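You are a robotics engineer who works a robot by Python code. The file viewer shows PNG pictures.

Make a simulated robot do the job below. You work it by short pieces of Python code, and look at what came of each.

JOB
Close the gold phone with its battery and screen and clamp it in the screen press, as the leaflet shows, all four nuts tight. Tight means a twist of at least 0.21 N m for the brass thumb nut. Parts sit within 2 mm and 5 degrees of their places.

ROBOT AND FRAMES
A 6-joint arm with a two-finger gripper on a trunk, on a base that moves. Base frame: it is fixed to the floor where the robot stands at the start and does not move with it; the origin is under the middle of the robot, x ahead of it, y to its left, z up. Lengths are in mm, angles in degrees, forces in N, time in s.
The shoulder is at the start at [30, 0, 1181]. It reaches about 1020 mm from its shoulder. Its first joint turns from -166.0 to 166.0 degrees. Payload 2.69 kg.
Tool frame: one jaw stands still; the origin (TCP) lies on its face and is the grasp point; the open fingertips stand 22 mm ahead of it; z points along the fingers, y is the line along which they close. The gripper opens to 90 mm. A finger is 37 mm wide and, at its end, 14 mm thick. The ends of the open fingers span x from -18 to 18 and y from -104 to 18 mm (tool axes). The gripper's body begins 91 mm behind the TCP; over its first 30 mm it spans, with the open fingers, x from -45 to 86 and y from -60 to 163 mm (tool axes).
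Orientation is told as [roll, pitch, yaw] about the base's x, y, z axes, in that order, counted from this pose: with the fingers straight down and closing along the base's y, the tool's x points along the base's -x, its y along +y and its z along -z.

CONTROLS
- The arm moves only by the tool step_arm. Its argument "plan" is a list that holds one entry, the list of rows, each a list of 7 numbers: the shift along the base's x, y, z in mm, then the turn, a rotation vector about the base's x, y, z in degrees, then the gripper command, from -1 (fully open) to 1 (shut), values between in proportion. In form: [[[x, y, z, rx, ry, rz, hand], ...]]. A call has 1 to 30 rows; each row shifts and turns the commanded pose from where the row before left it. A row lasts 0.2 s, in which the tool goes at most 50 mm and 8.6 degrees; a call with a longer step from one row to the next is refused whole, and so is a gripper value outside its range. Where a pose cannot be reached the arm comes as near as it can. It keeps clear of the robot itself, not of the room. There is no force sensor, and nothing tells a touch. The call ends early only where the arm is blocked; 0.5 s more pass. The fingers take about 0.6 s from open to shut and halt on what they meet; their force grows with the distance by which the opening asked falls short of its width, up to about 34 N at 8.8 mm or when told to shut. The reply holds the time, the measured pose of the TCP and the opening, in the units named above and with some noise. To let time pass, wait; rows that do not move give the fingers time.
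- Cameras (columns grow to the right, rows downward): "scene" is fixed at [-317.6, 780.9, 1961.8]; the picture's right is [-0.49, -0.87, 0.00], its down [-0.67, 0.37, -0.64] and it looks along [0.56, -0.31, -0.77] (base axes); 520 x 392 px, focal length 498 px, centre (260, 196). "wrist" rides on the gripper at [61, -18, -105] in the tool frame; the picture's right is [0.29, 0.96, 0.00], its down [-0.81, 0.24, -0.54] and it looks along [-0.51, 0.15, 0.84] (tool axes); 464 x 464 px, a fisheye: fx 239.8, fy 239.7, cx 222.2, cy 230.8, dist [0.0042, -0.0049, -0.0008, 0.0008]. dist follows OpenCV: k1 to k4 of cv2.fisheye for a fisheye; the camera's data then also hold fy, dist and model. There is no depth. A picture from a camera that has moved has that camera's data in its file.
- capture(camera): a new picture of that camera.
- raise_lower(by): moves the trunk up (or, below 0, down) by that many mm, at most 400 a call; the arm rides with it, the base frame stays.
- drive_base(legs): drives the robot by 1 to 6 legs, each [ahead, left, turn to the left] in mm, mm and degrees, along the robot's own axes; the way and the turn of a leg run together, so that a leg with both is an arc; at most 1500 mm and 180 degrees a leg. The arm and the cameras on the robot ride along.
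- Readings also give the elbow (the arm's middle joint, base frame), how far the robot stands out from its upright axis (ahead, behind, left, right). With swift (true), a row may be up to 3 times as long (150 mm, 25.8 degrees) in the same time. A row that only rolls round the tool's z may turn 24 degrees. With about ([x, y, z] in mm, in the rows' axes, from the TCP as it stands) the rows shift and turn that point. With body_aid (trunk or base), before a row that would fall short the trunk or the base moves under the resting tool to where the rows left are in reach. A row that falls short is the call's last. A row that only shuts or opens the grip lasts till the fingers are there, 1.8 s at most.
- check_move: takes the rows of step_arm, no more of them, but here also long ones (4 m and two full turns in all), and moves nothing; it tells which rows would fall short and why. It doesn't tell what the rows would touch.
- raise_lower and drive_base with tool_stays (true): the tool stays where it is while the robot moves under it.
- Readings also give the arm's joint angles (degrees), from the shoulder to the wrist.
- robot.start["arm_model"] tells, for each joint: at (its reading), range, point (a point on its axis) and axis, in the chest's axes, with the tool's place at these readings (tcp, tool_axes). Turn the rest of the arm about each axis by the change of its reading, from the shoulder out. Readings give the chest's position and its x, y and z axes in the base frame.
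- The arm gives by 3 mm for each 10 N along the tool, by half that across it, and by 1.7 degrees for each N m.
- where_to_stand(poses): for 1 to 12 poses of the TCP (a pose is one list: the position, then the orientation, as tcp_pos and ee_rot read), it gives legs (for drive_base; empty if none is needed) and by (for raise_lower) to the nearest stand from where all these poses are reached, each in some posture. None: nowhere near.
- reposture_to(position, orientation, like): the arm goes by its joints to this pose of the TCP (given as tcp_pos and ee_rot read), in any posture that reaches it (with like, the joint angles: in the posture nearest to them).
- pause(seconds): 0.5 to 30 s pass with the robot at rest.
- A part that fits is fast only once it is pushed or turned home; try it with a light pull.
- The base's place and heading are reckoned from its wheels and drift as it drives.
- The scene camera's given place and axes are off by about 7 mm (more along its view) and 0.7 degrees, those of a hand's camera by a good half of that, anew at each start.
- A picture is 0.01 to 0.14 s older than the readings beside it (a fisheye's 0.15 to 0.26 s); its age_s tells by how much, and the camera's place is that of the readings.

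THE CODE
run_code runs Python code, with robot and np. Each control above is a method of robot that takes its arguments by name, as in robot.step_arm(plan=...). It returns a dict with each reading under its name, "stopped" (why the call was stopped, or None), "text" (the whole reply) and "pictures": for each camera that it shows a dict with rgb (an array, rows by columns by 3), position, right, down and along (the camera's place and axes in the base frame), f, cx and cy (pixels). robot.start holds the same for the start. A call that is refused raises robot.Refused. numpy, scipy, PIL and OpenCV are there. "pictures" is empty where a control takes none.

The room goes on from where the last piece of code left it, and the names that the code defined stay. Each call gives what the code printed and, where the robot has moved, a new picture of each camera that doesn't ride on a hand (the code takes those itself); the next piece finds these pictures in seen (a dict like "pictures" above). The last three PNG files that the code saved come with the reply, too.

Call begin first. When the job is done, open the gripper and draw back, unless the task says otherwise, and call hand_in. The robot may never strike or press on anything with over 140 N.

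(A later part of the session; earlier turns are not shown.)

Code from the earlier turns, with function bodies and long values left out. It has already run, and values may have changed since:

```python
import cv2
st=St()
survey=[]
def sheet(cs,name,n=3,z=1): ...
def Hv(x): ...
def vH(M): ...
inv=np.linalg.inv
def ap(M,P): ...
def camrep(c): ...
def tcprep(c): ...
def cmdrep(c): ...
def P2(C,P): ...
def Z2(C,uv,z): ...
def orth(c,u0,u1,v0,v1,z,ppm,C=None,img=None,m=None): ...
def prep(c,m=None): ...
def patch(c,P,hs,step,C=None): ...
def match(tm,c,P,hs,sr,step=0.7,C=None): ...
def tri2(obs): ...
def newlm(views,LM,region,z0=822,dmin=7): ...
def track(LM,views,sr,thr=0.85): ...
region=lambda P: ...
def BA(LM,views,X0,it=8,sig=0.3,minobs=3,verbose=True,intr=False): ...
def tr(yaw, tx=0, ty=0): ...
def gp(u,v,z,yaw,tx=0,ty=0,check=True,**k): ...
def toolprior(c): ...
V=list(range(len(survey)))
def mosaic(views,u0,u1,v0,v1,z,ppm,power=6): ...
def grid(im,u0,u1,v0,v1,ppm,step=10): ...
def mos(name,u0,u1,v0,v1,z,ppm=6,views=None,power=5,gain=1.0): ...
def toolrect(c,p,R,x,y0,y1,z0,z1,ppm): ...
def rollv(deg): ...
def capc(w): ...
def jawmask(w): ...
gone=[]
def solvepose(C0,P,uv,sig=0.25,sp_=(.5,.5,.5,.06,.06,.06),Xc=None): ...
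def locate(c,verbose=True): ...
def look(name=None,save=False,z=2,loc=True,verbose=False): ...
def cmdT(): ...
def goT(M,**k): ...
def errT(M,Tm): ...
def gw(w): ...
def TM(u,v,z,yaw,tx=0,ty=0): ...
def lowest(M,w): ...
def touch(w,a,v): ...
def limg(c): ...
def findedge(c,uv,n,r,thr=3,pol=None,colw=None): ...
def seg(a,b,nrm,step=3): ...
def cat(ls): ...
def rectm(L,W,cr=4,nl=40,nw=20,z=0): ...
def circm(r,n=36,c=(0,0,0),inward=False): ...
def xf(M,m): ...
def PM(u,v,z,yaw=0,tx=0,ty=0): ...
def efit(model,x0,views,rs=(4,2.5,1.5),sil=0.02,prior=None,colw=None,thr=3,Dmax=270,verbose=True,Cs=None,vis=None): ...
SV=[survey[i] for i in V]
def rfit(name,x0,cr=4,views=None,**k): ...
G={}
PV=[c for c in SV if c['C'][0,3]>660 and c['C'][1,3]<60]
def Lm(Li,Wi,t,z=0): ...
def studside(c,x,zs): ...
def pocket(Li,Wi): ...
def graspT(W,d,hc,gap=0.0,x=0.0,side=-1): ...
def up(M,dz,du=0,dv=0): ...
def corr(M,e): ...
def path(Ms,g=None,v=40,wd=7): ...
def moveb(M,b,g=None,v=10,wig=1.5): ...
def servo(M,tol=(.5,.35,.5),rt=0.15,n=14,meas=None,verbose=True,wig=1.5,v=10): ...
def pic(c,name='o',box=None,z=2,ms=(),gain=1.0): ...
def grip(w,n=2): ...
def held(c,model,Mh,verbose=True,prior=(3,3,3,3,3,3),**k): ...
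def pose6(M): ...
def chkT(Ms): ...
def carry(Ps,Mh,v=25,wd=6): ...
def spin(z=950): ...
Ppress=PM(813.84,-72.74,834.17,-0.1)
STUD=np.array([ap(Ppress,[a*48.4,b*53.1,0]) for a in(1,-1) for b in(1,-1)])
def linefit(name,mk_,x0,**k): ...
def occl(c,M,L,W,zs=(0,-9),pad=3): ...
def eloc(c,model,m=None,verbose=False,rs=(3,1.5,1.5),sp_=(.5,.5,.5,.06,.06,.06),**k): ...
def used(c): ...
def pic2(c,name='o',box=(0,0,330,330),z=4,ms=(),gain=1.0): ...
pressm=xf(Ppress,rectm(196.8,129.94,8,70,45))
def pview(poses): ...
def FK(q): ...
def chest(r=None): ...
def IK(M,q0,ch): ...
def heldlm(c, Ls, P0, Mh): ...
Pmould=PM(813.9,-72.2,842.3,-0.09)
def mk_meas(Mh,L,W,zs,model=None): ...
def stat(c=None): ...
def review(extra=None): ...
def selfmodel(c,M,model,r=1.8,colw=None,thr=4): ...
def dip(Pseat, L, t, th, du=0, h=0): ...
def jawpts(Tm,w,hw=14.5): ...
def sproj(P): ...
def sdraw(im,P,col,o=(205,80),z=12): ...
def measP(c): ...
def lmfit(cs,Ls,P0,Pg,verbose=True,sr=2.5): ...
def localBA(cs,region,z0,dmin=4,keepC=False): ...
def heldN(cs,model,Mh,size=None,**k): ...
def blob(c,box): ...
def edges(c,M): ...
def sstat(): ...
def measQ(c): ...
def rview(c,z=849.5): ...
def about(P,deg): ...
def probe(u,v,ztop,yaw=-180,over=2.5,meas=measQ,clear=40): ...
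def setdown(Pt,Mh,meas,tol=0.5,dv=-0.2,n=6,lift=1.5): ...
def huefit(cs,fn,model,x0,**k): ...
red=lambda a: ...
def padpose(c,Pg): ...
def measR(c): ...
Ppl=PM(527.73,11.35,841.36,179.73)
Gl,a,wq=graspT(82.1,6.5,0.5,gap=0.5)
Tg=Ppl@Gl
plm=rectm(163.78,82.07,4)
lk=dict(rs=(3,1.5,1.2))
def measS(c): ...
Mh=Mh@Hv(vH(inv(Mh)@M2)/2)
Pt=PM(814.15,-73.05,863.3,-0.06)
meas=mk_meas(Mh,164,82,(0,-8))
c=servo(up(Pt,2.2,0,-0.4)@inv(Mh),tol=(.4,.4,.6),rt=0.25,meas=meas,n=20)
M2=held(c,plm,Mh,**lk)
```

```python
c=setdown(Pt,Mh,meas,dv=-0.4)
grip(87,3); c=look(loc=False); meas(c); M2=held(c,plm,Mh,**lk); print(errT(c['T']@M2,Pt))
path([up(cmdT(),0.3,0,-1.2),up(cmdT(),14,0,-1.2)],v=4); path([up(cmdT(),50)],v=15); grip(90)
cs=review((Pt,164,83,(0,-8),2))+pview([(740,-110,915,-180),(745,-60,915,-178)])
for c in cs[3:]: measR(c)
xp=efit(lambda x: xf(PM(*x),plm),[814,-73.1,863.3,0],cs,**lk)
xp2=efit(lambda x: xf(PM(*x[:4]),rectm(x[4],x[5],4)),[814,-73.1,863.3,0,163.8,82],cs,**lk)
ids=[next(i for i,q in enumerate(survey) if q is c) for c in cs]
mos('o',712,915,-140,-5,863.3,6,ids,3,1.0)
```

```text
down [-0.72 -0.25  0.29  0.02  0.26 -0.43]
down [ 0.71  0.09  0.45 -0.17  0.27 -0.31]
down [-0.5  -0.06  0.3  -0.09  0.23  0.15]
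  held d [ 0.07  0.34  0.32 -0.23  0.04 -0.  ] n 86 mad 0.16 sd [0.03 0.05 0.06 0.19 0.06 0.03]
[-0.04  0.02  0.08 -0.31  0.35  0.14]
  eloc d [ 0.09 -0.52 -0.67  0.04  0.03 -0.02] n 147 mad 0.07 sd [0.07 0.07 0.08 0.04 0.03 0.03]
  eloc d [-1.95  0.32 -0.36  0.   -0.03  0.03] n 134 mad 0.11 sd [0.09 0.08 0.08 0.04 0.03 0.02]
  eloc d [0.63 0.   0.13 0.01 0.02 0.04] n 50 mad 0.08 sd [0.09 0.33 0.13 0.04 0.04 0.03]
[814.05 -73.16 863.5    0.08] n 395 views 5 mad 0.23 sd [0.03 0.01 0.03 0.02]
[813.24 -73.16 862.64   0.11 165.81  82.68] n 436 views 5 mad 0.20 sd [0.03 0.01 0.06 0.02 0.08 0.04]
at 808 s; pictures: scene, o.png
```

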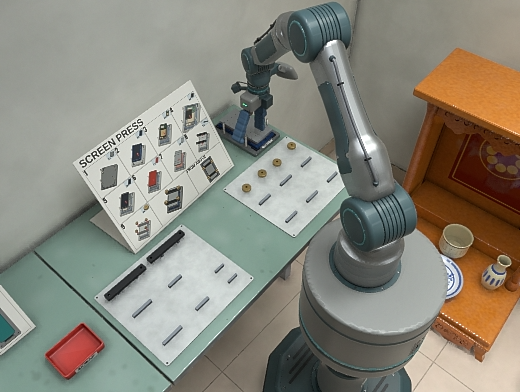

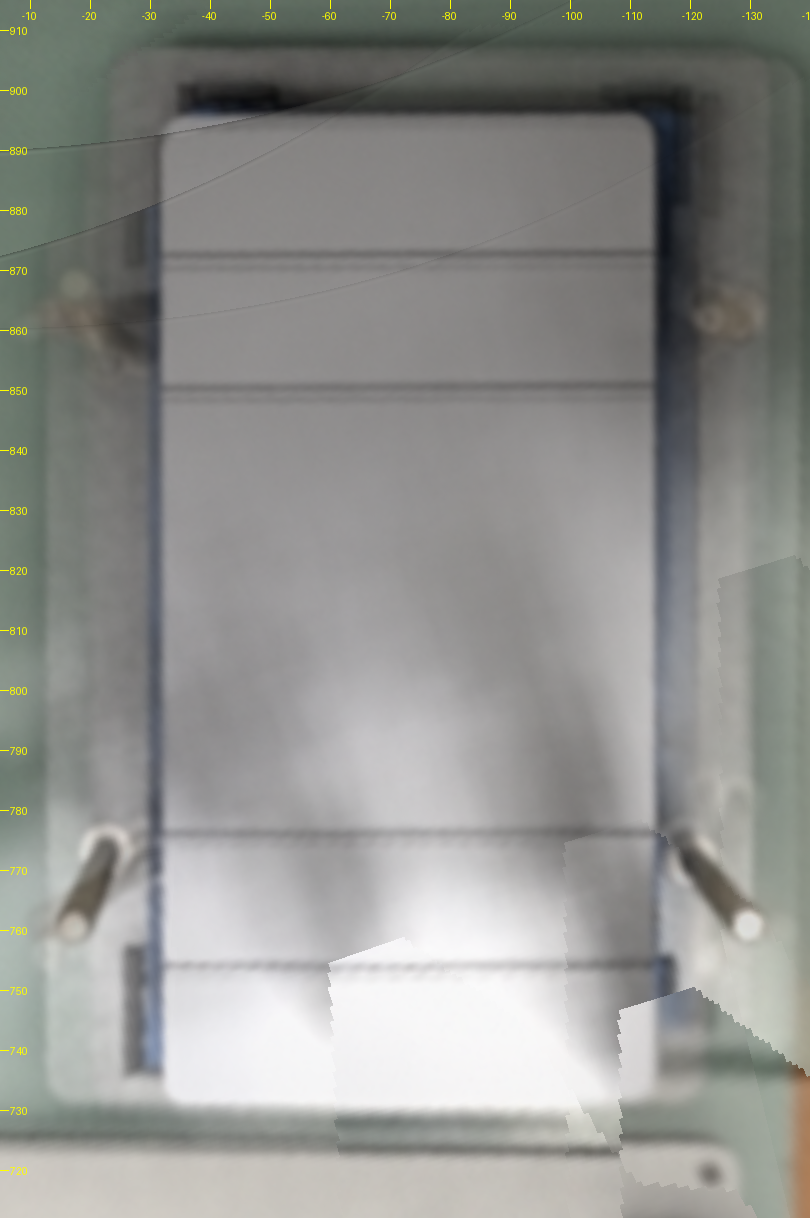

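```python
Pplate=PM(813.6,-73.15,863.3,0.08)
for k,g in [('bar1',G['bar1']),('bar2',G['bar2'])]:
    for sgn in(1,-1):
        print(k,end=' '); efit(lambda x: circm(x[3],24,x[:3],True),[g[0],g[1]+53*sgn,843,3.3],SV,colw=(-.33,-.33,-.33),sil=0.1,rs=(2,1.5,1.2),thr=2,Dmax=230,prior=(3,3,.5,1))
NUT=[]
for p in [(646,115),(648,40),(642.5,-26),(653.5,-115)]:
    print('nut ',end=''); x=huefit(SV,lambda a:a[...,0]-a[...,2],lambda x: circm(x[3],48,x[:3]),[*p,839.6,13.7],rs=(2.5,1.5,1.2))
    print('hole',end=''); y=efit(lambda x: circm(x[3],24,x[:3],True),[*p,839.6,3],SV,colw=(-.33,-.33,-.33),sil=1,rs=(2,1.5,1.2),Dmax=230); NUT.append(y[:3])
NUT=np.array(NUT)
# stud tops from all located press views
pv=[c for c in survey[len(V):] if 'T' in c and c['C'][0,3]>800 and c['C'][1,3]<0 and c['C'][2,3]>1005 and c['w']>88]+PV
print(len(pv))
def studm(x,c):
    zs=np.linspace(866,877,8); d=c['C'][:2,3]-x[:2]; d/=np.linalg.norm(d); n=np.array([-d[1],d[0],0])
    return cat([(np.c_[np.tile(x[:2]+s_*n[:2]*x[2],(8,1)),zs],np.tile([0,0,1.],(8,1)),np.tile(s_*n,(8,1))) for s_ in(1,-1)])
outs=[]
for p in STUD:
    row=[]
    for c in [survey[29],survey[32],survey[28],cs[0],cs[3],cs[4]]:
        row.append(orth(c,p[0]-7,p[0]+7,p[1]-7,p[1]+7,880,16).copy()); cv2.circle(row[-1],(112,112),48,(255,0,0),1); cv2.circle(row[-1],(112,112),1,(255,0,0),1)
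    outs+=row
sheet(outs,'o',6)
```

```text
bar1 [672.29 470.54 843.95   2.72] n 127 views 10 mad 0.28 sd [0.03 0.04 0.11 0.03]
bar1 [672.09 364.54 844.02   2.93] n 67 views 5 mad 0.15 sd [0.04 0.04 0.11 0.04]
bar2 [669.82 613.89 843.55   2.55] n 60 views 6 mad 0.31 sd [0.06 0.09 0.2  0.05]
bar2 [669.33 507.61 845.05   3.06] n 124 views 9 mad 0.34 sd [0.04 0.03 0.12 0.03]
nut [645.77 114.95 838.75  13.65] n 499 views 20 mad 0.11 sd [0.02 0.02 0.05 0.02]
hole[645.81 114.89 839.79   2.55] n 296 views 13 mad 0.20 sd [0.02 0.02 0.05 0.01]
nut [647.9   39.65 838.35  13.83] n 404 views 18 mad 0.17 sd [0.02 0.02 0.07 0.02]
hole[647.93  39.7  839.76   2.57] n 240 views 10 mad 0.17 sd [0.02 0.02 0.06 0.01]
nut [642.26 -26.36 838.4   13.79] n 389 views 16 mad 0.17 sd [0.02 0.02 0.06 0.02]
hole[642.38 -26.19 839.73   2.49] n 200 views 9 mad 0.16 sd [0.02 0.03 0.06 0.02]
nut [ 653.36 -114.95  838.58   13.63] n 208 views 11 mad 0.13 sd [0.03 0.03 0.07 0.03]
hole[ 653.39 -114.99  839.37    2.52] n 96 views 4 mad 0.17 sd [0.04 0.05 0.08 0.03]
47
at 808 s; pictures: o.png
```

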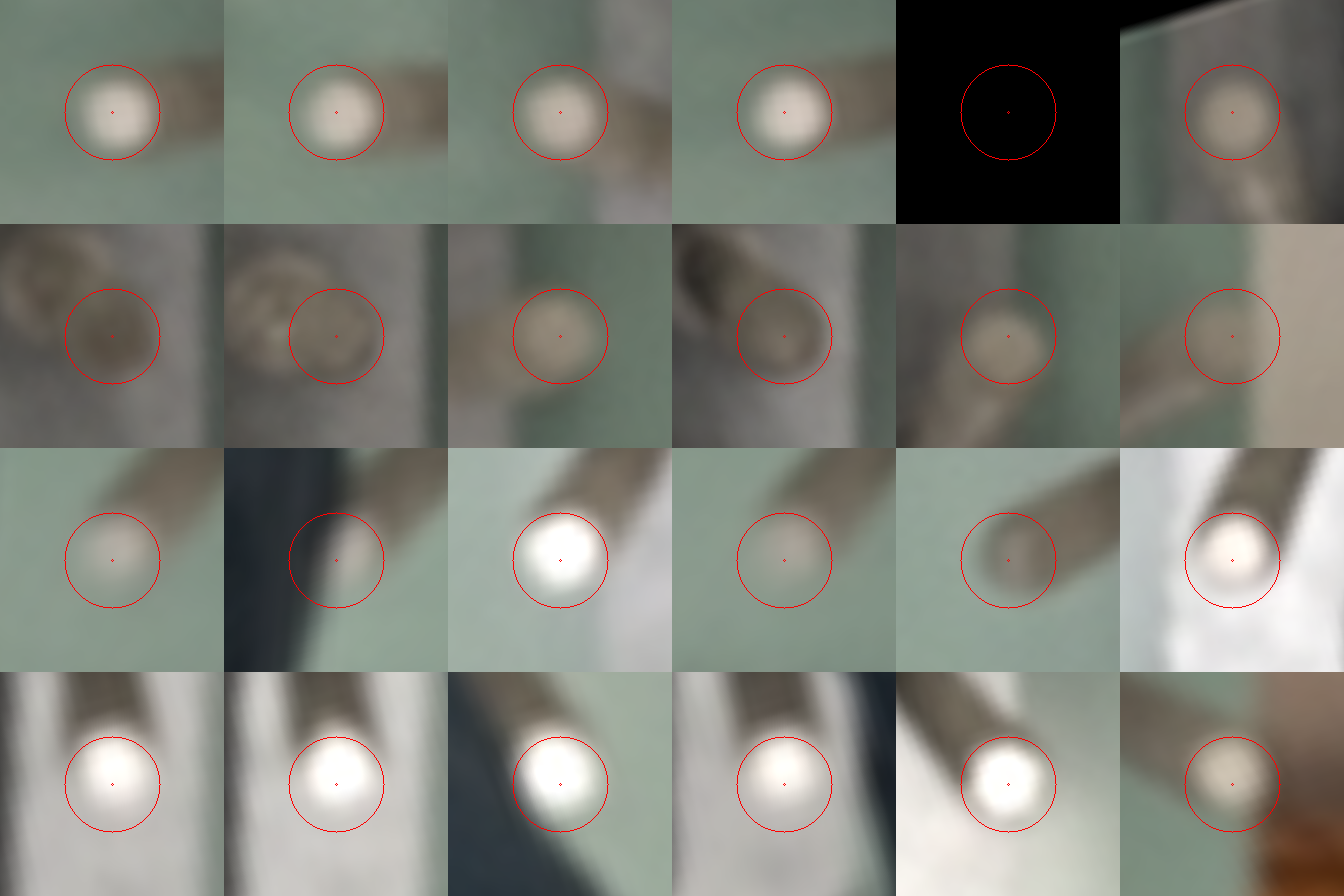

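```python
goodv=[c for c in pv if c['C'][0,3]>850]
S2=[]
for p in STUD:
    x=efit(lambda x: circm(x[3],24,x[:3]),[p[0],p[1],879.5,2.2],goodv,colw=(-.33,-.33,-.33),sil=1,rs=(1.5,1.2,1.2),thr=8,prior=(1,1,1,.3)); S2.append(x[:3])
S2=np.array(S2); print(ap(inv(Ppress),S2))
Gb,a,wq=graspT(19.5,12,2.5,gap=0.4); print(a,wq)
Pbar1=PM(672.15,417.45,843.2,-90.2); Pbar2=PM(669.65,560.6,843.2,-90.23)
barm=rectm(125.4,19.5,3,50,8); ck=dict(rs=(3,1.5,1.2),colw=(.33,.33,.33))
Tg=Pbar1@Gb; print(pose6(Tg))
gp(680,-80,960,-180); gp(600,100,960,-90); gp(590,250,960,0); gp(640,410,920,90); grip(28)
chkT([up(Tg,35),Tg]); path([up(Tg,35)],v=20,wd=5); c=look(verbose=True); print(c['q']); st.b=errT(c['T'],cmdT())
def measS(c): return eloc(c,xf(Pbar1,barm),**ck)
c=servo(up(Tg,15,-.5),tol=(.6,1,.8),rt=0.4,meas=measS)
print(toolprior(c)[:3,3]-c['T'][:3,3])
pic2(c,box=(60,20,380,360),z=4,gain=1.5)
```

```text
[862.12 -20.01 879.79   1.91] n 504 views 21 mad 0.10 sd [0.01 0.04 0.06 0.01]
[ 862.28 -125.64  880.82    2.09] n 252 views 13 mad 0.26 sd [0.02 0.02 0.12 0.01]
[766.14 -19.72 879.65   1.81] n 130 views 11 mad 0.14 sd [0.09 0.06 0.13 0.03]
[ 767.04 -125.58  880.82    2.12] n 342 views 18 mad 0.28 sd [0.08 0.02 0.11 0.01]
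[[ 48.19  52.81  45.62]
 [ 48.54 -52.82  46.65]
 [-47.79  52.94  45.48]
 [-46.71 -52.92  46.65]]
5.036283082418258 18.83823092106269
[662.82 417.48 852.52 174.96   0.   -90.2 ]
  loc n 8 med 0.31 dx [-0.38  0.19 -0.81]
[-27.6, 38.2, 0.0, 106.5, 3.3, 39.6, -64.8]
servo it 3 err [ 0.47 -0.86  0.54  0.15  0.23  0.31] bias [-0.7   1.21 -2.61 -0.13 -0.02  0.01] w 27.8
[ 0.6   0.   -0.12]
at 826 s; pictures: scene, o.png
```

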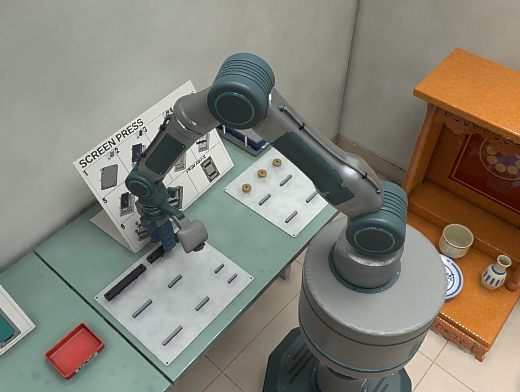

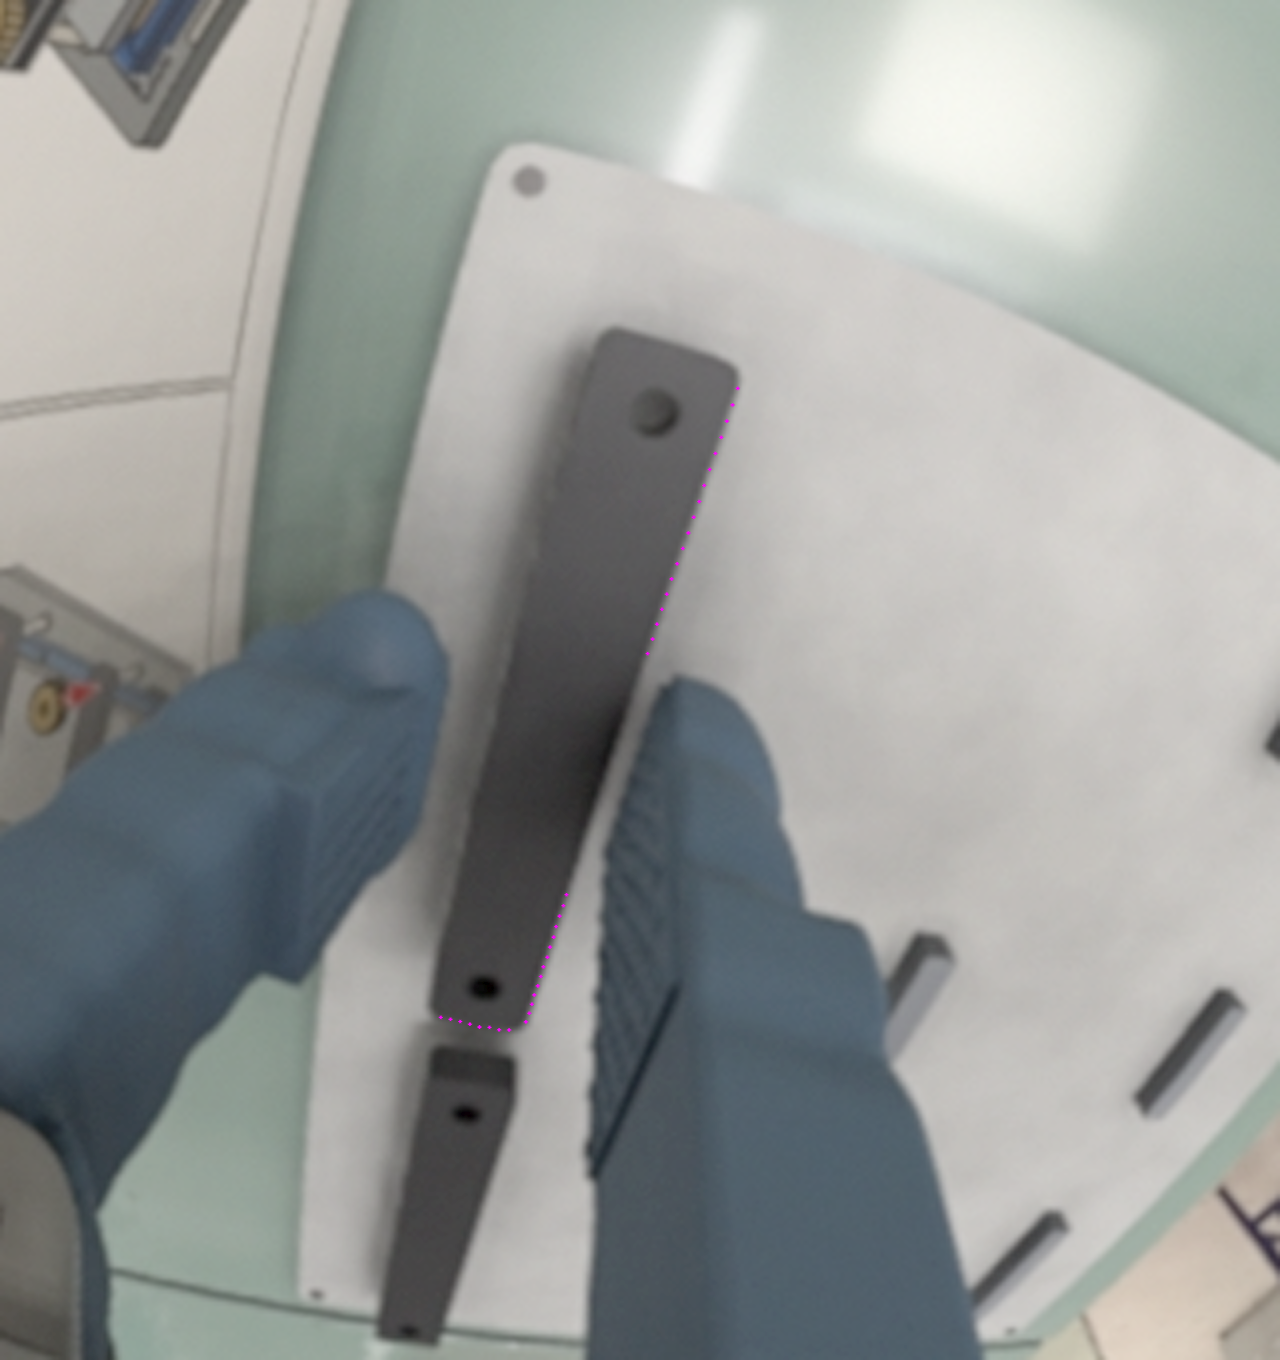

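```python
Pstud=PM(814.05,-72.75,879.7,-0.1)
STUD=np.array([ap(Pstud,[a*48.05,b*52.95,0]) for a in(1,-1) for b in(1,-1)])
# bar frame: x toward the camera, fixed jaw at -y
barsil=cat([seg([-59,-9.75,0],[59,-9.75,0],[0,-1,0],2),seg([-62.7,-7,0],[-62.7,7,0],[-1,0,0],1.5),seg([62.7,-7,-10],[62.7,7,-10],[1,0,0],1.5),seg([25,9.75,-10],[59,9.75,-10],[0,1,0],2),seg([-59,9.75,-10],[-42,9.75,-10],[0,1,0],2)])
holes=cat([circm(3.2,24,(s_*52.97,0,0),True) for s_ in(1,-1)])
def barpose(c,M,verbose=True,tp=0.5):
    T_=c['T']
    x=efit(lambda x: xf(T_@M@Hv(x),cat([barsil,holes])),np.zeros(6),[c],prior=(3,3,3,tp,2,3),sil=1,rs=(2.5,1.5,1.2),thr=2,verbose=False)
    if verbose: print('  bar d',x,'n',len(efit.e),'mad %.2f'%np.median(abs(efit.e)),'sd',efit.sd)
    return M@Hv(x)
def pickbar(Pbar,box):
    Tg=Pbar@Gb
    def measS(c): return eloc(c,xf(Pbar,cat([barsil,holes])),sil=1,rs=(2.5,1.5,1.2),thr=2)
    c=servo(up(Tg,14,-.5),tol=(.7,1,.8),rt=0.4,meas=measS)
    moveb(up(Tg,0.8,-0.5),st.b,v=3); c=look(loc=False); measS(c); print(errT(c['T'],Tg)); st.b=st.b+0.5*(errT(c['T'],cmdT())-st.b)
    c=servo(Tg,tol=(.5,.8,.5),rt=0.35,n=12,meas=measS); print(lowest(c['T'],19))
    Mh=barpose(c,inv(c['T'])@Pbar); gone.append(box)
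    grip(19); c=look(loc=False); Mh=barpose(c,Mh); print(c['w'])
    grip(13.5); c=look(loc=False); Mh=barpose(c,Mh); print(c['w'])
    path([up(cmdT(),14)],v=4); c=look(loc=False); Mh=barpose(c,Mh); print(c['w'],pose6(c['T']@Mh))
    print('tool in part',pose6(inv(Mh)),lowest(inv(Mh),c['w']))
    return Mh,c
Mh,c=pickbar(Pbar1,(655,690,350,485)); cB=c
pic2(c,box=(130,60,300,330),z=5,ms=[xf(c['T']@Mh,cat([barsil,holes]))],gain=1.5)
```

```text
servo it 1 err [ 0.69 -0.48  0.43 -0.3  -0.05 -0.27] bias [-0.36  0.97 -2.4  -0.28 -0.04 -0.12] w 27.8
[-0.67 -0.61 -0.68  0.35 -0.04 -0.23]
servo it 2 err [ 0.42 -0.2   0.1  -0.05 -0.17 -0.04] bias [-0.14  0.35 -3.56 -0.15 -0.19 -0.22] w 27.8
(np.float64(831.2811431777758), np.float64(836.2227120233531))
  bar d [ 0.06  0.32  0.8   0.37 -0.63 -0.1 ] n 114 mad 0.25 sd [0.04 0.05 0.16 0.32 0.13 0.04]
  bar d [ 0.13 -0.07  0.13 -0.61  0.15 -0.05] n 110 mad 0.17 sd [0.04 0.05 0.16 0.32 0.13 0.04]
19.6
  bar d [ 0.06 -0.39  0.15  1.31 -0.1   0.05] n 114 mad 0.25 sd [0.04 0.05 0.16 0.32 0.13 0.04]
18.8
  bar d [-0.14 -0.01 -0.2  -0.83 -0.04  0.06] n 110 mad 0.32 sd [0.04 0.05 0.17 0.35 0.15 0.04]
18.8 [672.15 417.77 857.54   0.02  -0.73 -90.24]
tool in part [  0.2   -8.73   8.57 174.91   0.57  -0.01] (np.float64(-12.921976797052968), np.float64(-7.9982584397760546))
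at 835 s; pictures: scene, o.png
```

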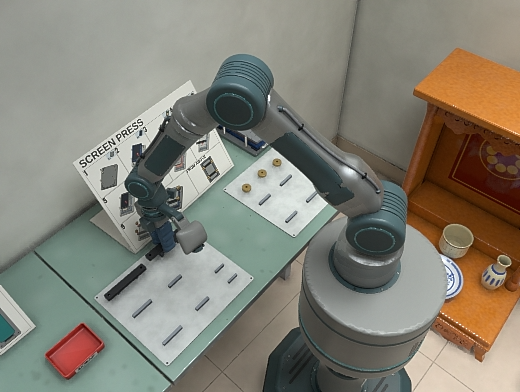

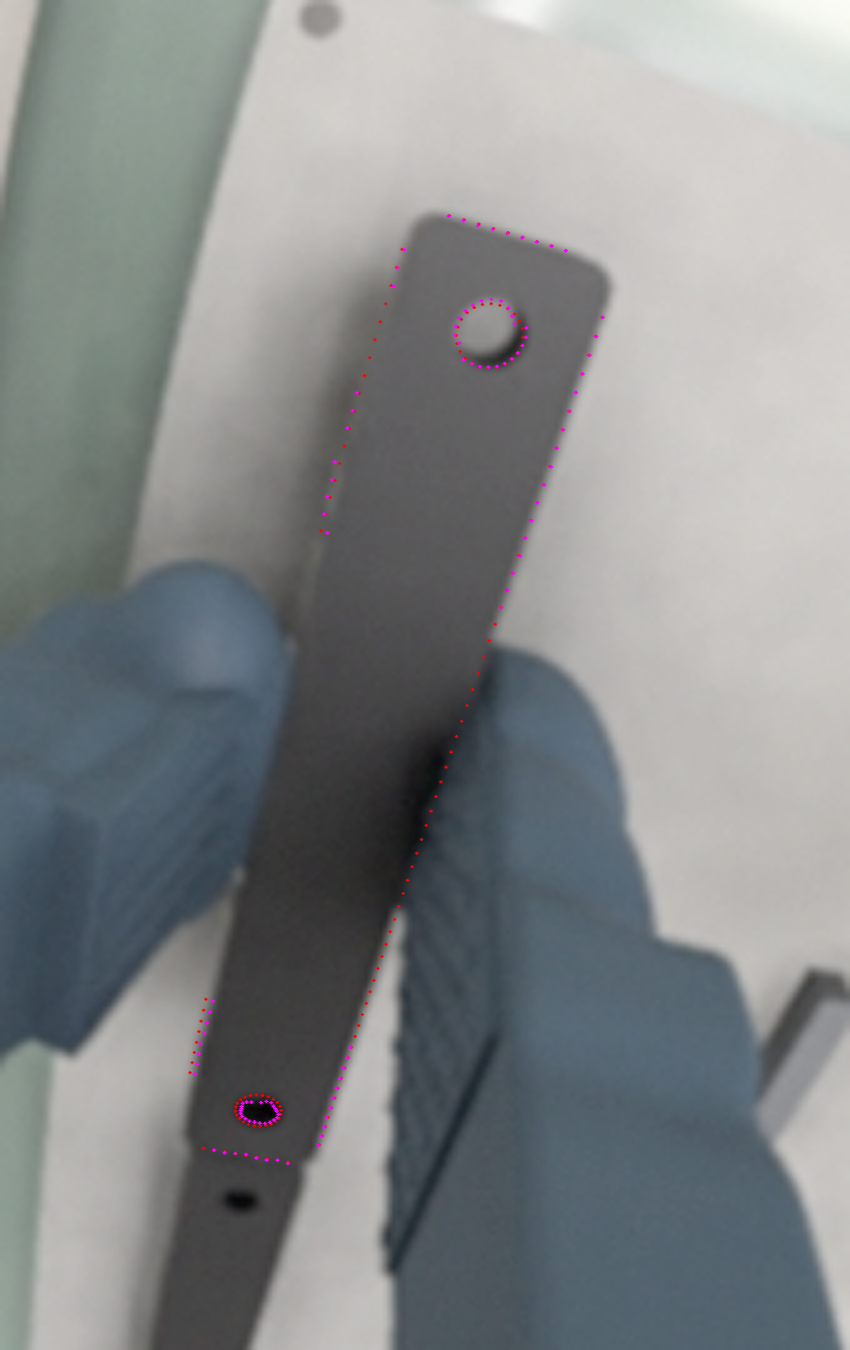

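```python
Mh=Mh@Hv([0,0,0,0,0.6,0]); Mh=barpose(c,Mh,tp=0.2) if False else Mh
def holefit(c,M):
    # near hole: top rim and, seen through it, the far side of the bottom rim
    Tt=c['T']@M; cam=ap(inv(Tt),c['C'][:3,3]); d=cam[:2]-[52.97,0]; d/=np.linalg.norm(d)
    a=circm(3.2,36,(52.97,0,0),True); near=(-a[2][:,:2]@d)>0.25; far=(-a[2][:,:2]@d)<-0.4
    out=[]
    for sel,z,cw in [(near,0,(.33,.33,.33)),(far,0,(-.33,-.33,-.33)),(far,-10.5,(.33,.33,.33))]:
        P,Tn,N=xf(Tt,(a[0][sel]+[0,0,z],a[1][sel],a[2][sel])); uv=P2(c['C'],P); n=P2(c['C'],P+0.1*N)-uv; k=np.linalg.norm(n,axis=1)/0.1; n/=np.linalg.norm(n,axis=1,keepdims=True)
        o,ok=findedge(c,uv,n,2.5,2,colw=cw); out.append((o/k)[ok].round(2))
    return out
for o in holefit(c,Mh): print(o)
for o in holefit(survey[-4],inv(survey[-4]['T'])@Pbar1@PM(0,0,.7)): print(o)
```

```text
[-0.33 -0.36 -0.34 -0.24 -0.15 -0.13 -0.1  -0.1  -0.06 -0.09 -0.12 -0.04  0.13 -0.   -0.34]
[-0.13 -0.08 -0.03 -0.02 -0.05 -0.04 -0.06 -0.07 -0.04 -0.15 -0.24 -0.34 -0.39]
[-0.17 -0.27 -0.43 -0.55 -0.64 -0.72 -0.79 -0.9  -0.94 -0.87 -0.72 -0.64 -0.55]
[]
[-0.02 -0.05 -0.06 -0.06 -0.04  0.05  0.12  0.1   0.05  0.09  0.11  0.02  0.02]
[-0.11 -0.15 -0.18 -0.26 -0.59 -0.43 -0.14 -0.09  0.06]
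at 835 s; pictures: none, as the robot has not moved
```

```python
BT=10.5
def barplace(a):  # pose of the bar's top face with its underside level with the stud tips
    return Pstud@PM(a*48.05,0,BT,-90)
Pt=barplace(1)
carry([PM(660,417,930,-90),PM(620,300,945,-90),PM(620,0,945,-90),PM(700,-72,935,-90),PM(862,-72.8,925,-90)],Mh)
c=look(loc=False); st.b=errT(c['T'],cmdT()); print(c['q'])
pl_lines=xf(Pplate,rectm(163.78,82.07,4,50,25))
def measB(c,verbose=False):
    m=occl(c,toolprior(c)@Mh,126,20,(0,-BT),2)
    return eloc(c,pressm,m&occl(c,Pplate,165,83,(0,-8),2)&occl(c,Pmould,171,92,(3,-9),2),verbose)
moveb(up(Pt,5)@inv(Mh),st.b,v=8); c=look(loc=False); measB(c,True); print(errT(c['T']@Mh,Pt)); st.b=errT(c['T'],cmdT())
pic2(c,box=(0,0,464,400),z=3,ms=[pressm,pl_lines,xf(c['T']@Mh,holes)],gain=1.3)
```

```text
[19.9, 55.7, 0.0, 61.8, -2.0, 67.1, -109.2]
  eloc d [ 0.25  0.02 -0.4  -0.01  0.01  0.  ] n 85 mad 0.17 sd [0.06 0.09 0.15 0.04 0.04 0.02]
[-1.99 -0.9   6.08 -0.05 -0.   -0.08]
at 846 s; pictures: scene, o.png
```

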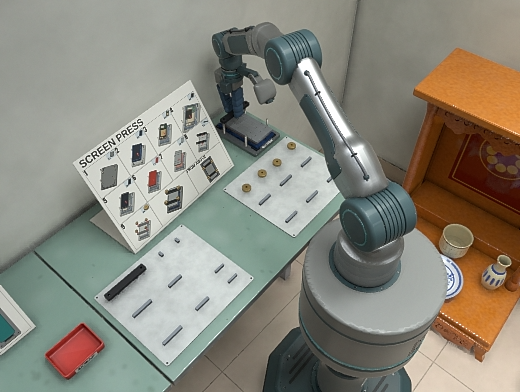

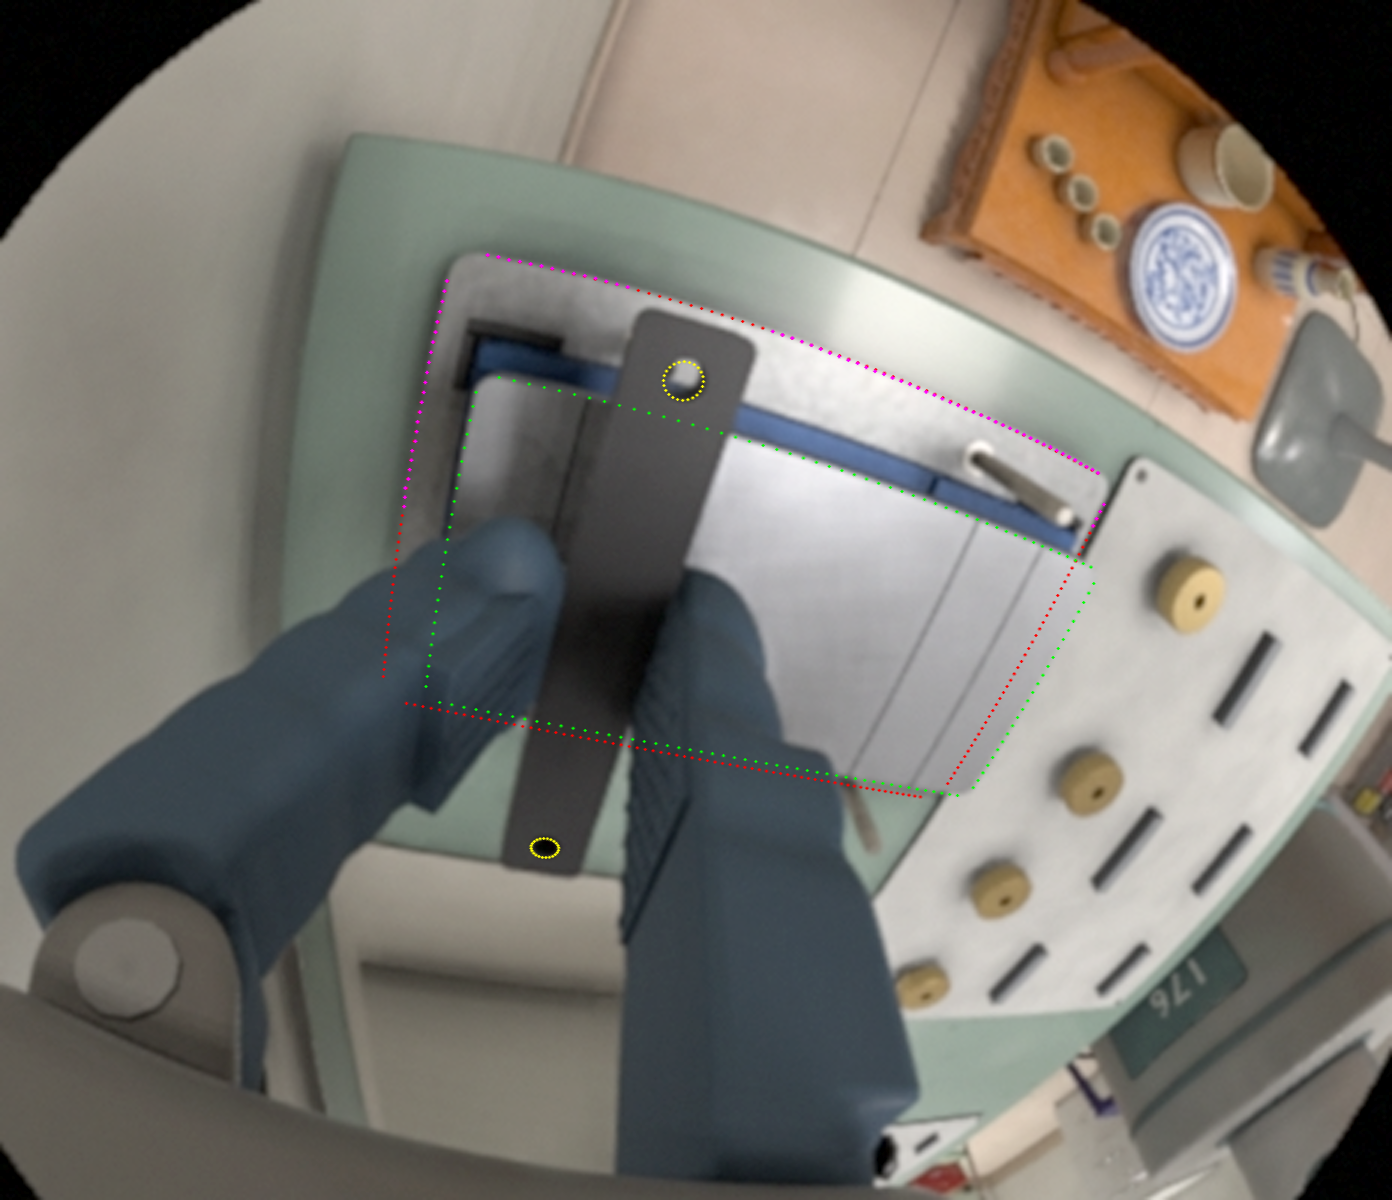

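```python
def bstat():
    c=look(loc=False); measB(c); e=errT(c['T']@Mh,Pt); print('bar',e,'arm',errT(c['T'],cmdT())-st.b,'far hole',blob({'rgb':255-c['rgb']},(174,276,189,289)),'w',c['w']); return c,e
c=servo(up(Pt,1.5)@inv(Mh),tol=(.3,.3,.5),rt=0.2,meas=measB,n=25)
im1=pic(c,None,(205,100,255,150),14,[xf(c['T']@Mh,holes),circm(2,24,STUD[1])])
moveb(up(Pt,-3.0)@inv(Mh),st.b,v=2); c,e=bstat()
im2=pic(c,None,(205,100,255,150),14,[xf(c['T']@Mh,holes),circm(2,24,STUD[1])])
sheet([im1,im2],'o',2)
```

```text
servo it 5 err [ 0.02 -0.27 -0.05 -0.04 -0.   -0.07] bias [ 0.43  0.98 -2.74 -0.24  0.06 -0.44] w 18.8
bar [-0.37  0.13 -3.75 -0.03  0.05 -0.03] arm [-0.36  0.14 -0.74 -0.03  0.05 -0.03] far hole [181.54 281.78] w 18.8
at 854 s; pictures: scene, o.png
```

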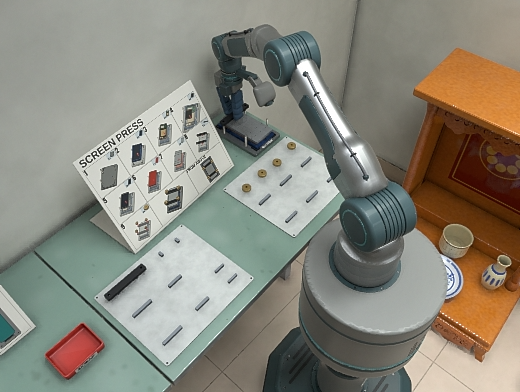

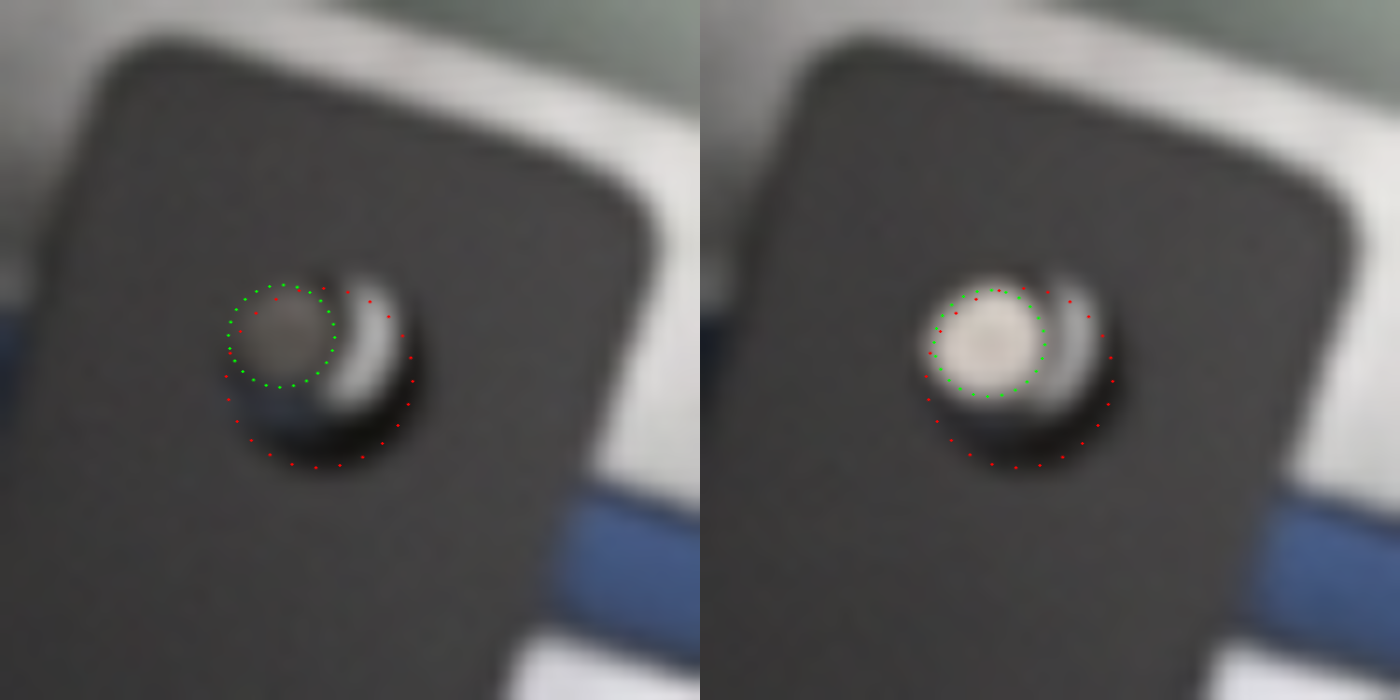

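```python
print(blob({'rgb':255-cB['rgb']},(174,276,189,289)))
for dz in (-7.5,-11.8):
    moveb(up(Pt,dz)@inv(Mh),st.b,v=2.5); c,e=bstat()
    assert e[2]<dz+2
print(lowest(c['T'],c['w']))
grip(27,3); c,e=bstat()
pic(c,'o',(130,60,300,330),5,[xf(Pstud@PM(48.05,0,873.8-879.7,-90),holes)],gain=1.5)
path([up(cmdT(),0.5,-1.2),up(cmdT(),20,-1.2)],v=4); path([up(cmdT(),50,-10)],v=15)
```

```text
[181.57 281.81]
bar [-0.4   0.68 -7.32 -0.04  0.02 -0.05] arm [-0.4   0.69  0.18 -0.04  0.02 -0.05] far hole [181.83 282.79] w 18.8
bar [ -0.43   0.7  -11.44  -0.09   0.03   0.04] arm [-0.43  0.71  0.37 -0.09  0.03  0.04] far hole [185.68 283.08] w 18.8
(np.float64(865.9912886015481), np.float64(870.8663957426536))
bar [ -0.34   0.61 -11.68   0.16  -0.16   0.03] arm [-0.36  0.58  0.09  0.16 -0.16  0.03] far hole [181.96 280.68] w 26.9
at 860 s; pictures: scene, o.png
```

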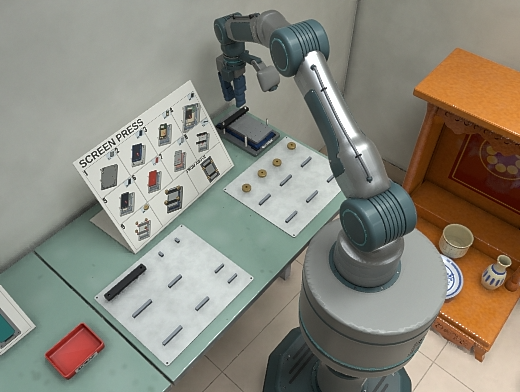

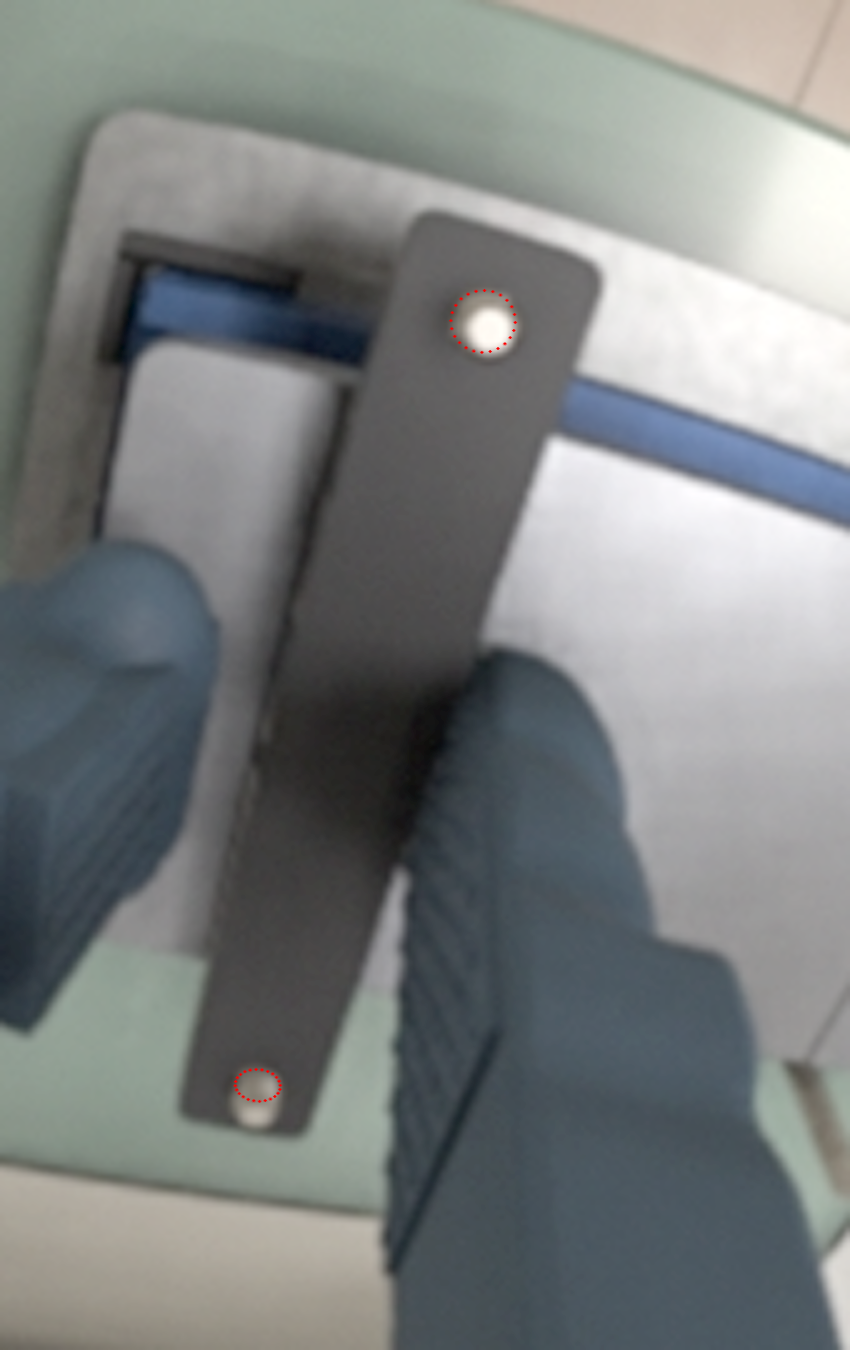

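```python
for a in [(700,-72,950,90),(620,0,950,90),(610,300,950,90),(650,555,925,90)]: assert gp(*a)
Tg=Pbar2@Gb; chkT([up(Tg,35),Tg]); path([up(Tg,35)],v=20,wd=5); c=look(verbose=True); st.b=errT(c['T'],cmdT())
Mh,c=pickbar(Pbar2,(655,690,490,630)); cB=c
assert (c['T']@Mh)[2,3]>853
Pt=barplace(-1)
carry([PM(660,560,930,-90),PM(620,400,945,-90),PM(620,0,945,-90),PM(700,-72,935,-90),PM(766,-72.8,925,-90)],Mh)
c=look(loc=False); st.b=errT(c['T'],cmdT()); print(c['q'])
Pb_far=Pstud@PM(48.05,0,873.8-879.7,-90); Pb_near=Pstud@PM(-48.05,0,873.8-879.7,-90)
def measB(c,verbose=False):
    m=occl(c,toolprior(c)@Mh,126,20,(0,-BT),2)&occl(c,Pb_far,127,21,(0,-BT),2)
    return eloc(c,pressm,m&occl(c,Pplate,165,83,(0,-8),2)&occl(c,Pmould,171,92,(3,-9),2),verbose)
moveb(up(Pt,5)@inv(Mh),st.b,v=8); c=look(loc=False); measB(c,True); print(errT(c['T']@Mh,Pt)); st.b=errT(c['T'],cmdT())
pic2(c,box=(0,0,464,400),z=3,ms=[pressm,pl_lines,xf(c['T']@Mh,holes),circm(2,24,STUD[3])],gain=1.3)
```

```text
loc n 4 med 0.33 dx [-0.34 -0.08  0.53]
servo it 2 err [-0.55  0.46  0.07 -0.15  0.03 -0.09] bias [ 0.25  1.37 -2.71 -0.3   0.03 -0.27] w 26.9
[ 0.28  0.86  2.01 -0.16 -0.01 -0.15]
servo it 1 err [ 0.47 -0.01 -0.21 -0.15  0.03 -0.12] bias [ 0.88  1.79 -2.22 -0.46  0.04 -0.41] w 26.9
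(np.float64(830.9385864839344), np.float64(835.7805032368797))
  bar d [ 0.04  0.31  0.6  -0.12 -0.62 -0.13] n 114 mad 0.26 sd [0.04 0.05 0.16 0.32 0.14 0.04]
  bar d [ 0.17 -0.18 -0.66 -0.49 -0.   -0.16] n 114 mad 0.21 sd [0.04 0.05 0.16 0.31 0.13 0.04]
19.9
  bar d [ 0.04 -0.23  0.75  0.91 -0.45  0.11] n 108 mad 0.25 sd [0.04 0.05 0.17 0.32 0.14 0.04]
18.7
  bar d [-0.14 -0.13 -0.31 -0.46  0.17  0.07] n 111 mad 0.24 sd [0.04 0.05 0.16 0.32 0.14 0.04]
18.7 [667.93 561.42 857.28  -0.15  -0.36 -89.84]
tool in part [  0.06  -8.66   8.7  175.09   0.75  -0.01] (np.float64(-12.852505835264237), np.float64(-7.791819852940733))
[23.1, 43.7, 0.0, 85.9, -1.6, 55.0, -112.2]
  eloc d [ 0.31  0.09 -0.01 -0.    0.    0.02] n 32 mad 0.07 sd [0.2  0.09 0.13 0.04 0.04 0.04]
[-2.32 -0.45  5.98 -0.06 -0.01 -0.21]
at 890 s; pictures: scene, o.png
```

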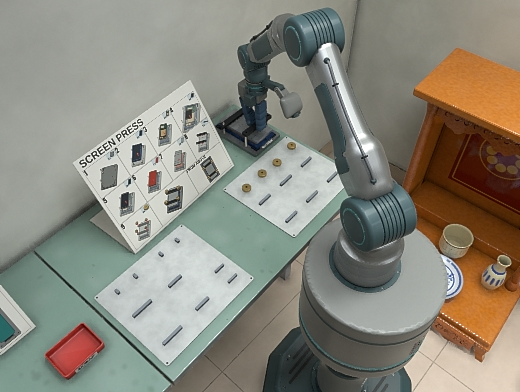

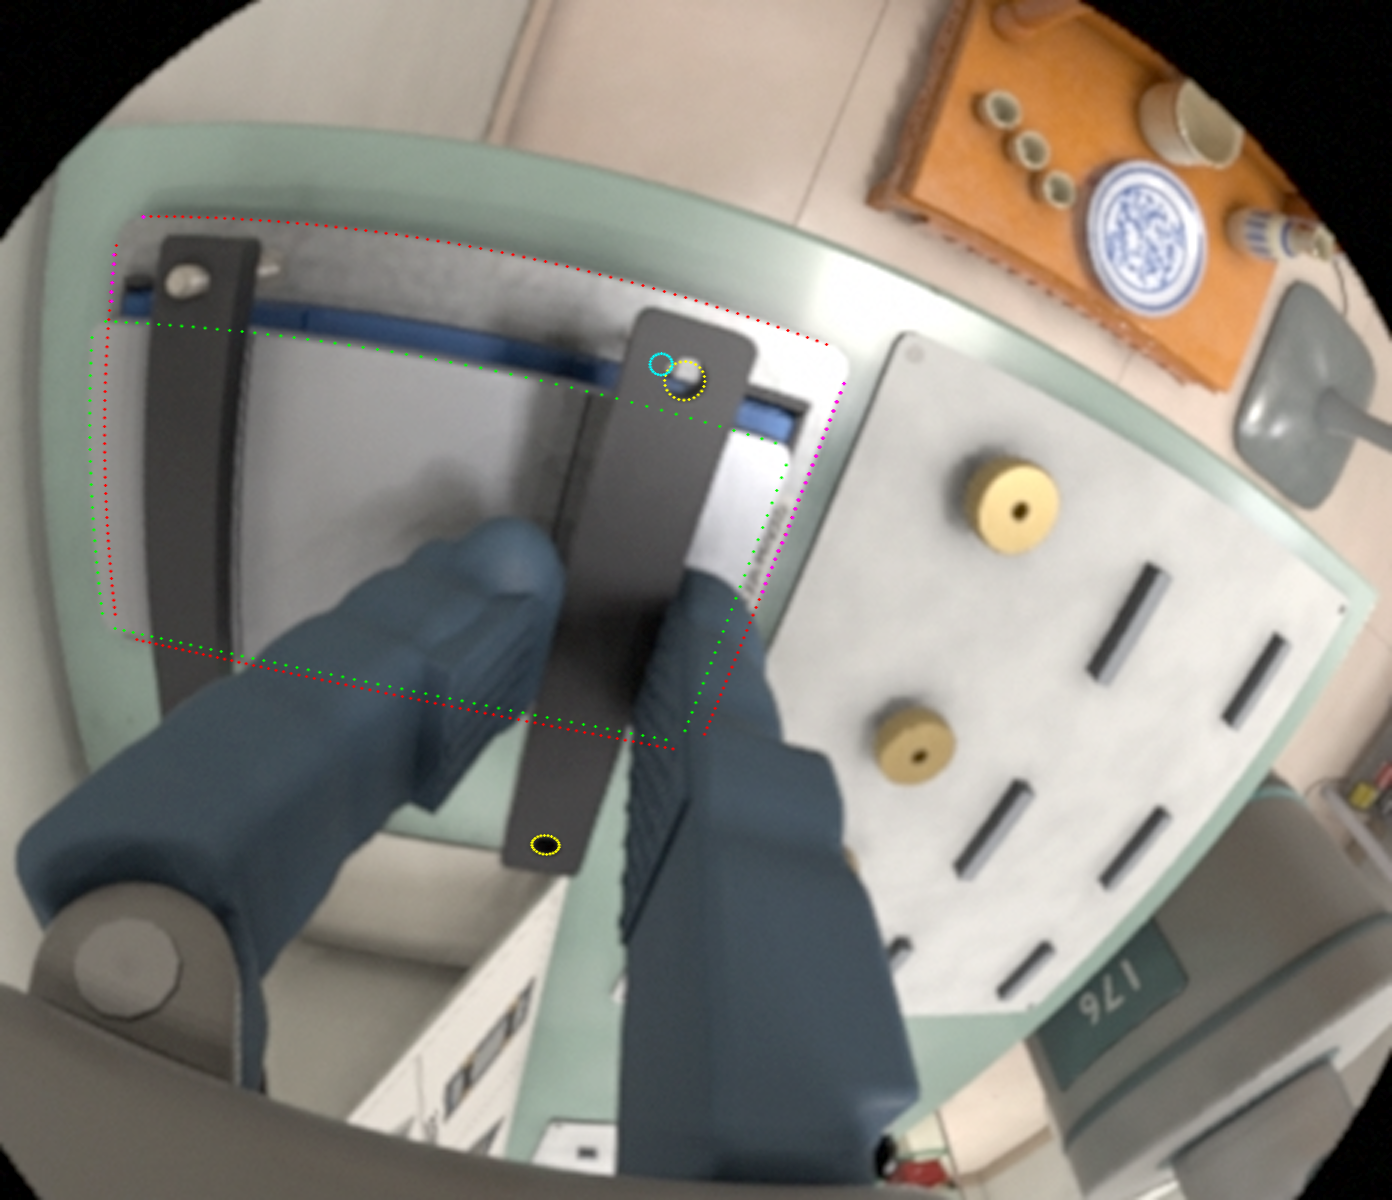

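```python
Mh=Mh@Hv([0,0,0,0,0.6,0])
def measB(c,verbose=False):
    m=occl(c,toolprior(c)@Mh,126,20,(0,-BT),2)&occl(c,Pb_far,127,21,(0,-BT),2)
    return eloc(c,pressm,m&occl(c,Pplate,165,83,(0,-8),2)&occl(c,Pmould,171,92,(3,-9),2),verbose,sil=0.06)
c=servo(up(Pt,1.5)@inv(Mh),tol=(.3,.3,.5),rt=0.2,meas=measB,n=25); measB(c,True)
im1=pic(c,None,(205,100,255,150),14,[xf(c['T']@Mh,holes),circm(2,24,STUD[3])])
moveb(up(Pt,-3.0)@inv(Mh),st.b,v=2); c,e=bstat()
im2=pic(c,None,(205,100,255,150),14,[xf(c['T']@Mh,holes),circm(2,24,STUD[3])])
sheet([im1,im2],'o',2); print(blob({'rgb':255-cB['rgb']},(174,276,189,289)))
```

```text
servo it 8 err [-0.22 -0.12  0.1  -0.08 -0.04  0.03] bias [ 1.22  1.81 -1.65 -0.15 -0.09 -0.19] w 18.7
  eloc d [ 0.29  0.17 -0.76  0.01  0.02 -0.  ] n 85 mad 0.10 sd [0.05 0.09 0.17 0.04 0.04 0.03]
bar [-0.35 -0.07 -2.79 -0.06 -0.05  0.06] arm [-0.36 -0.07  0.2  -0.06 -0.05  0.06] far hole [181.67 281.5 ] w 18.7
[181.44 281.42]
at 901 s; pictures: scene, o.png
```

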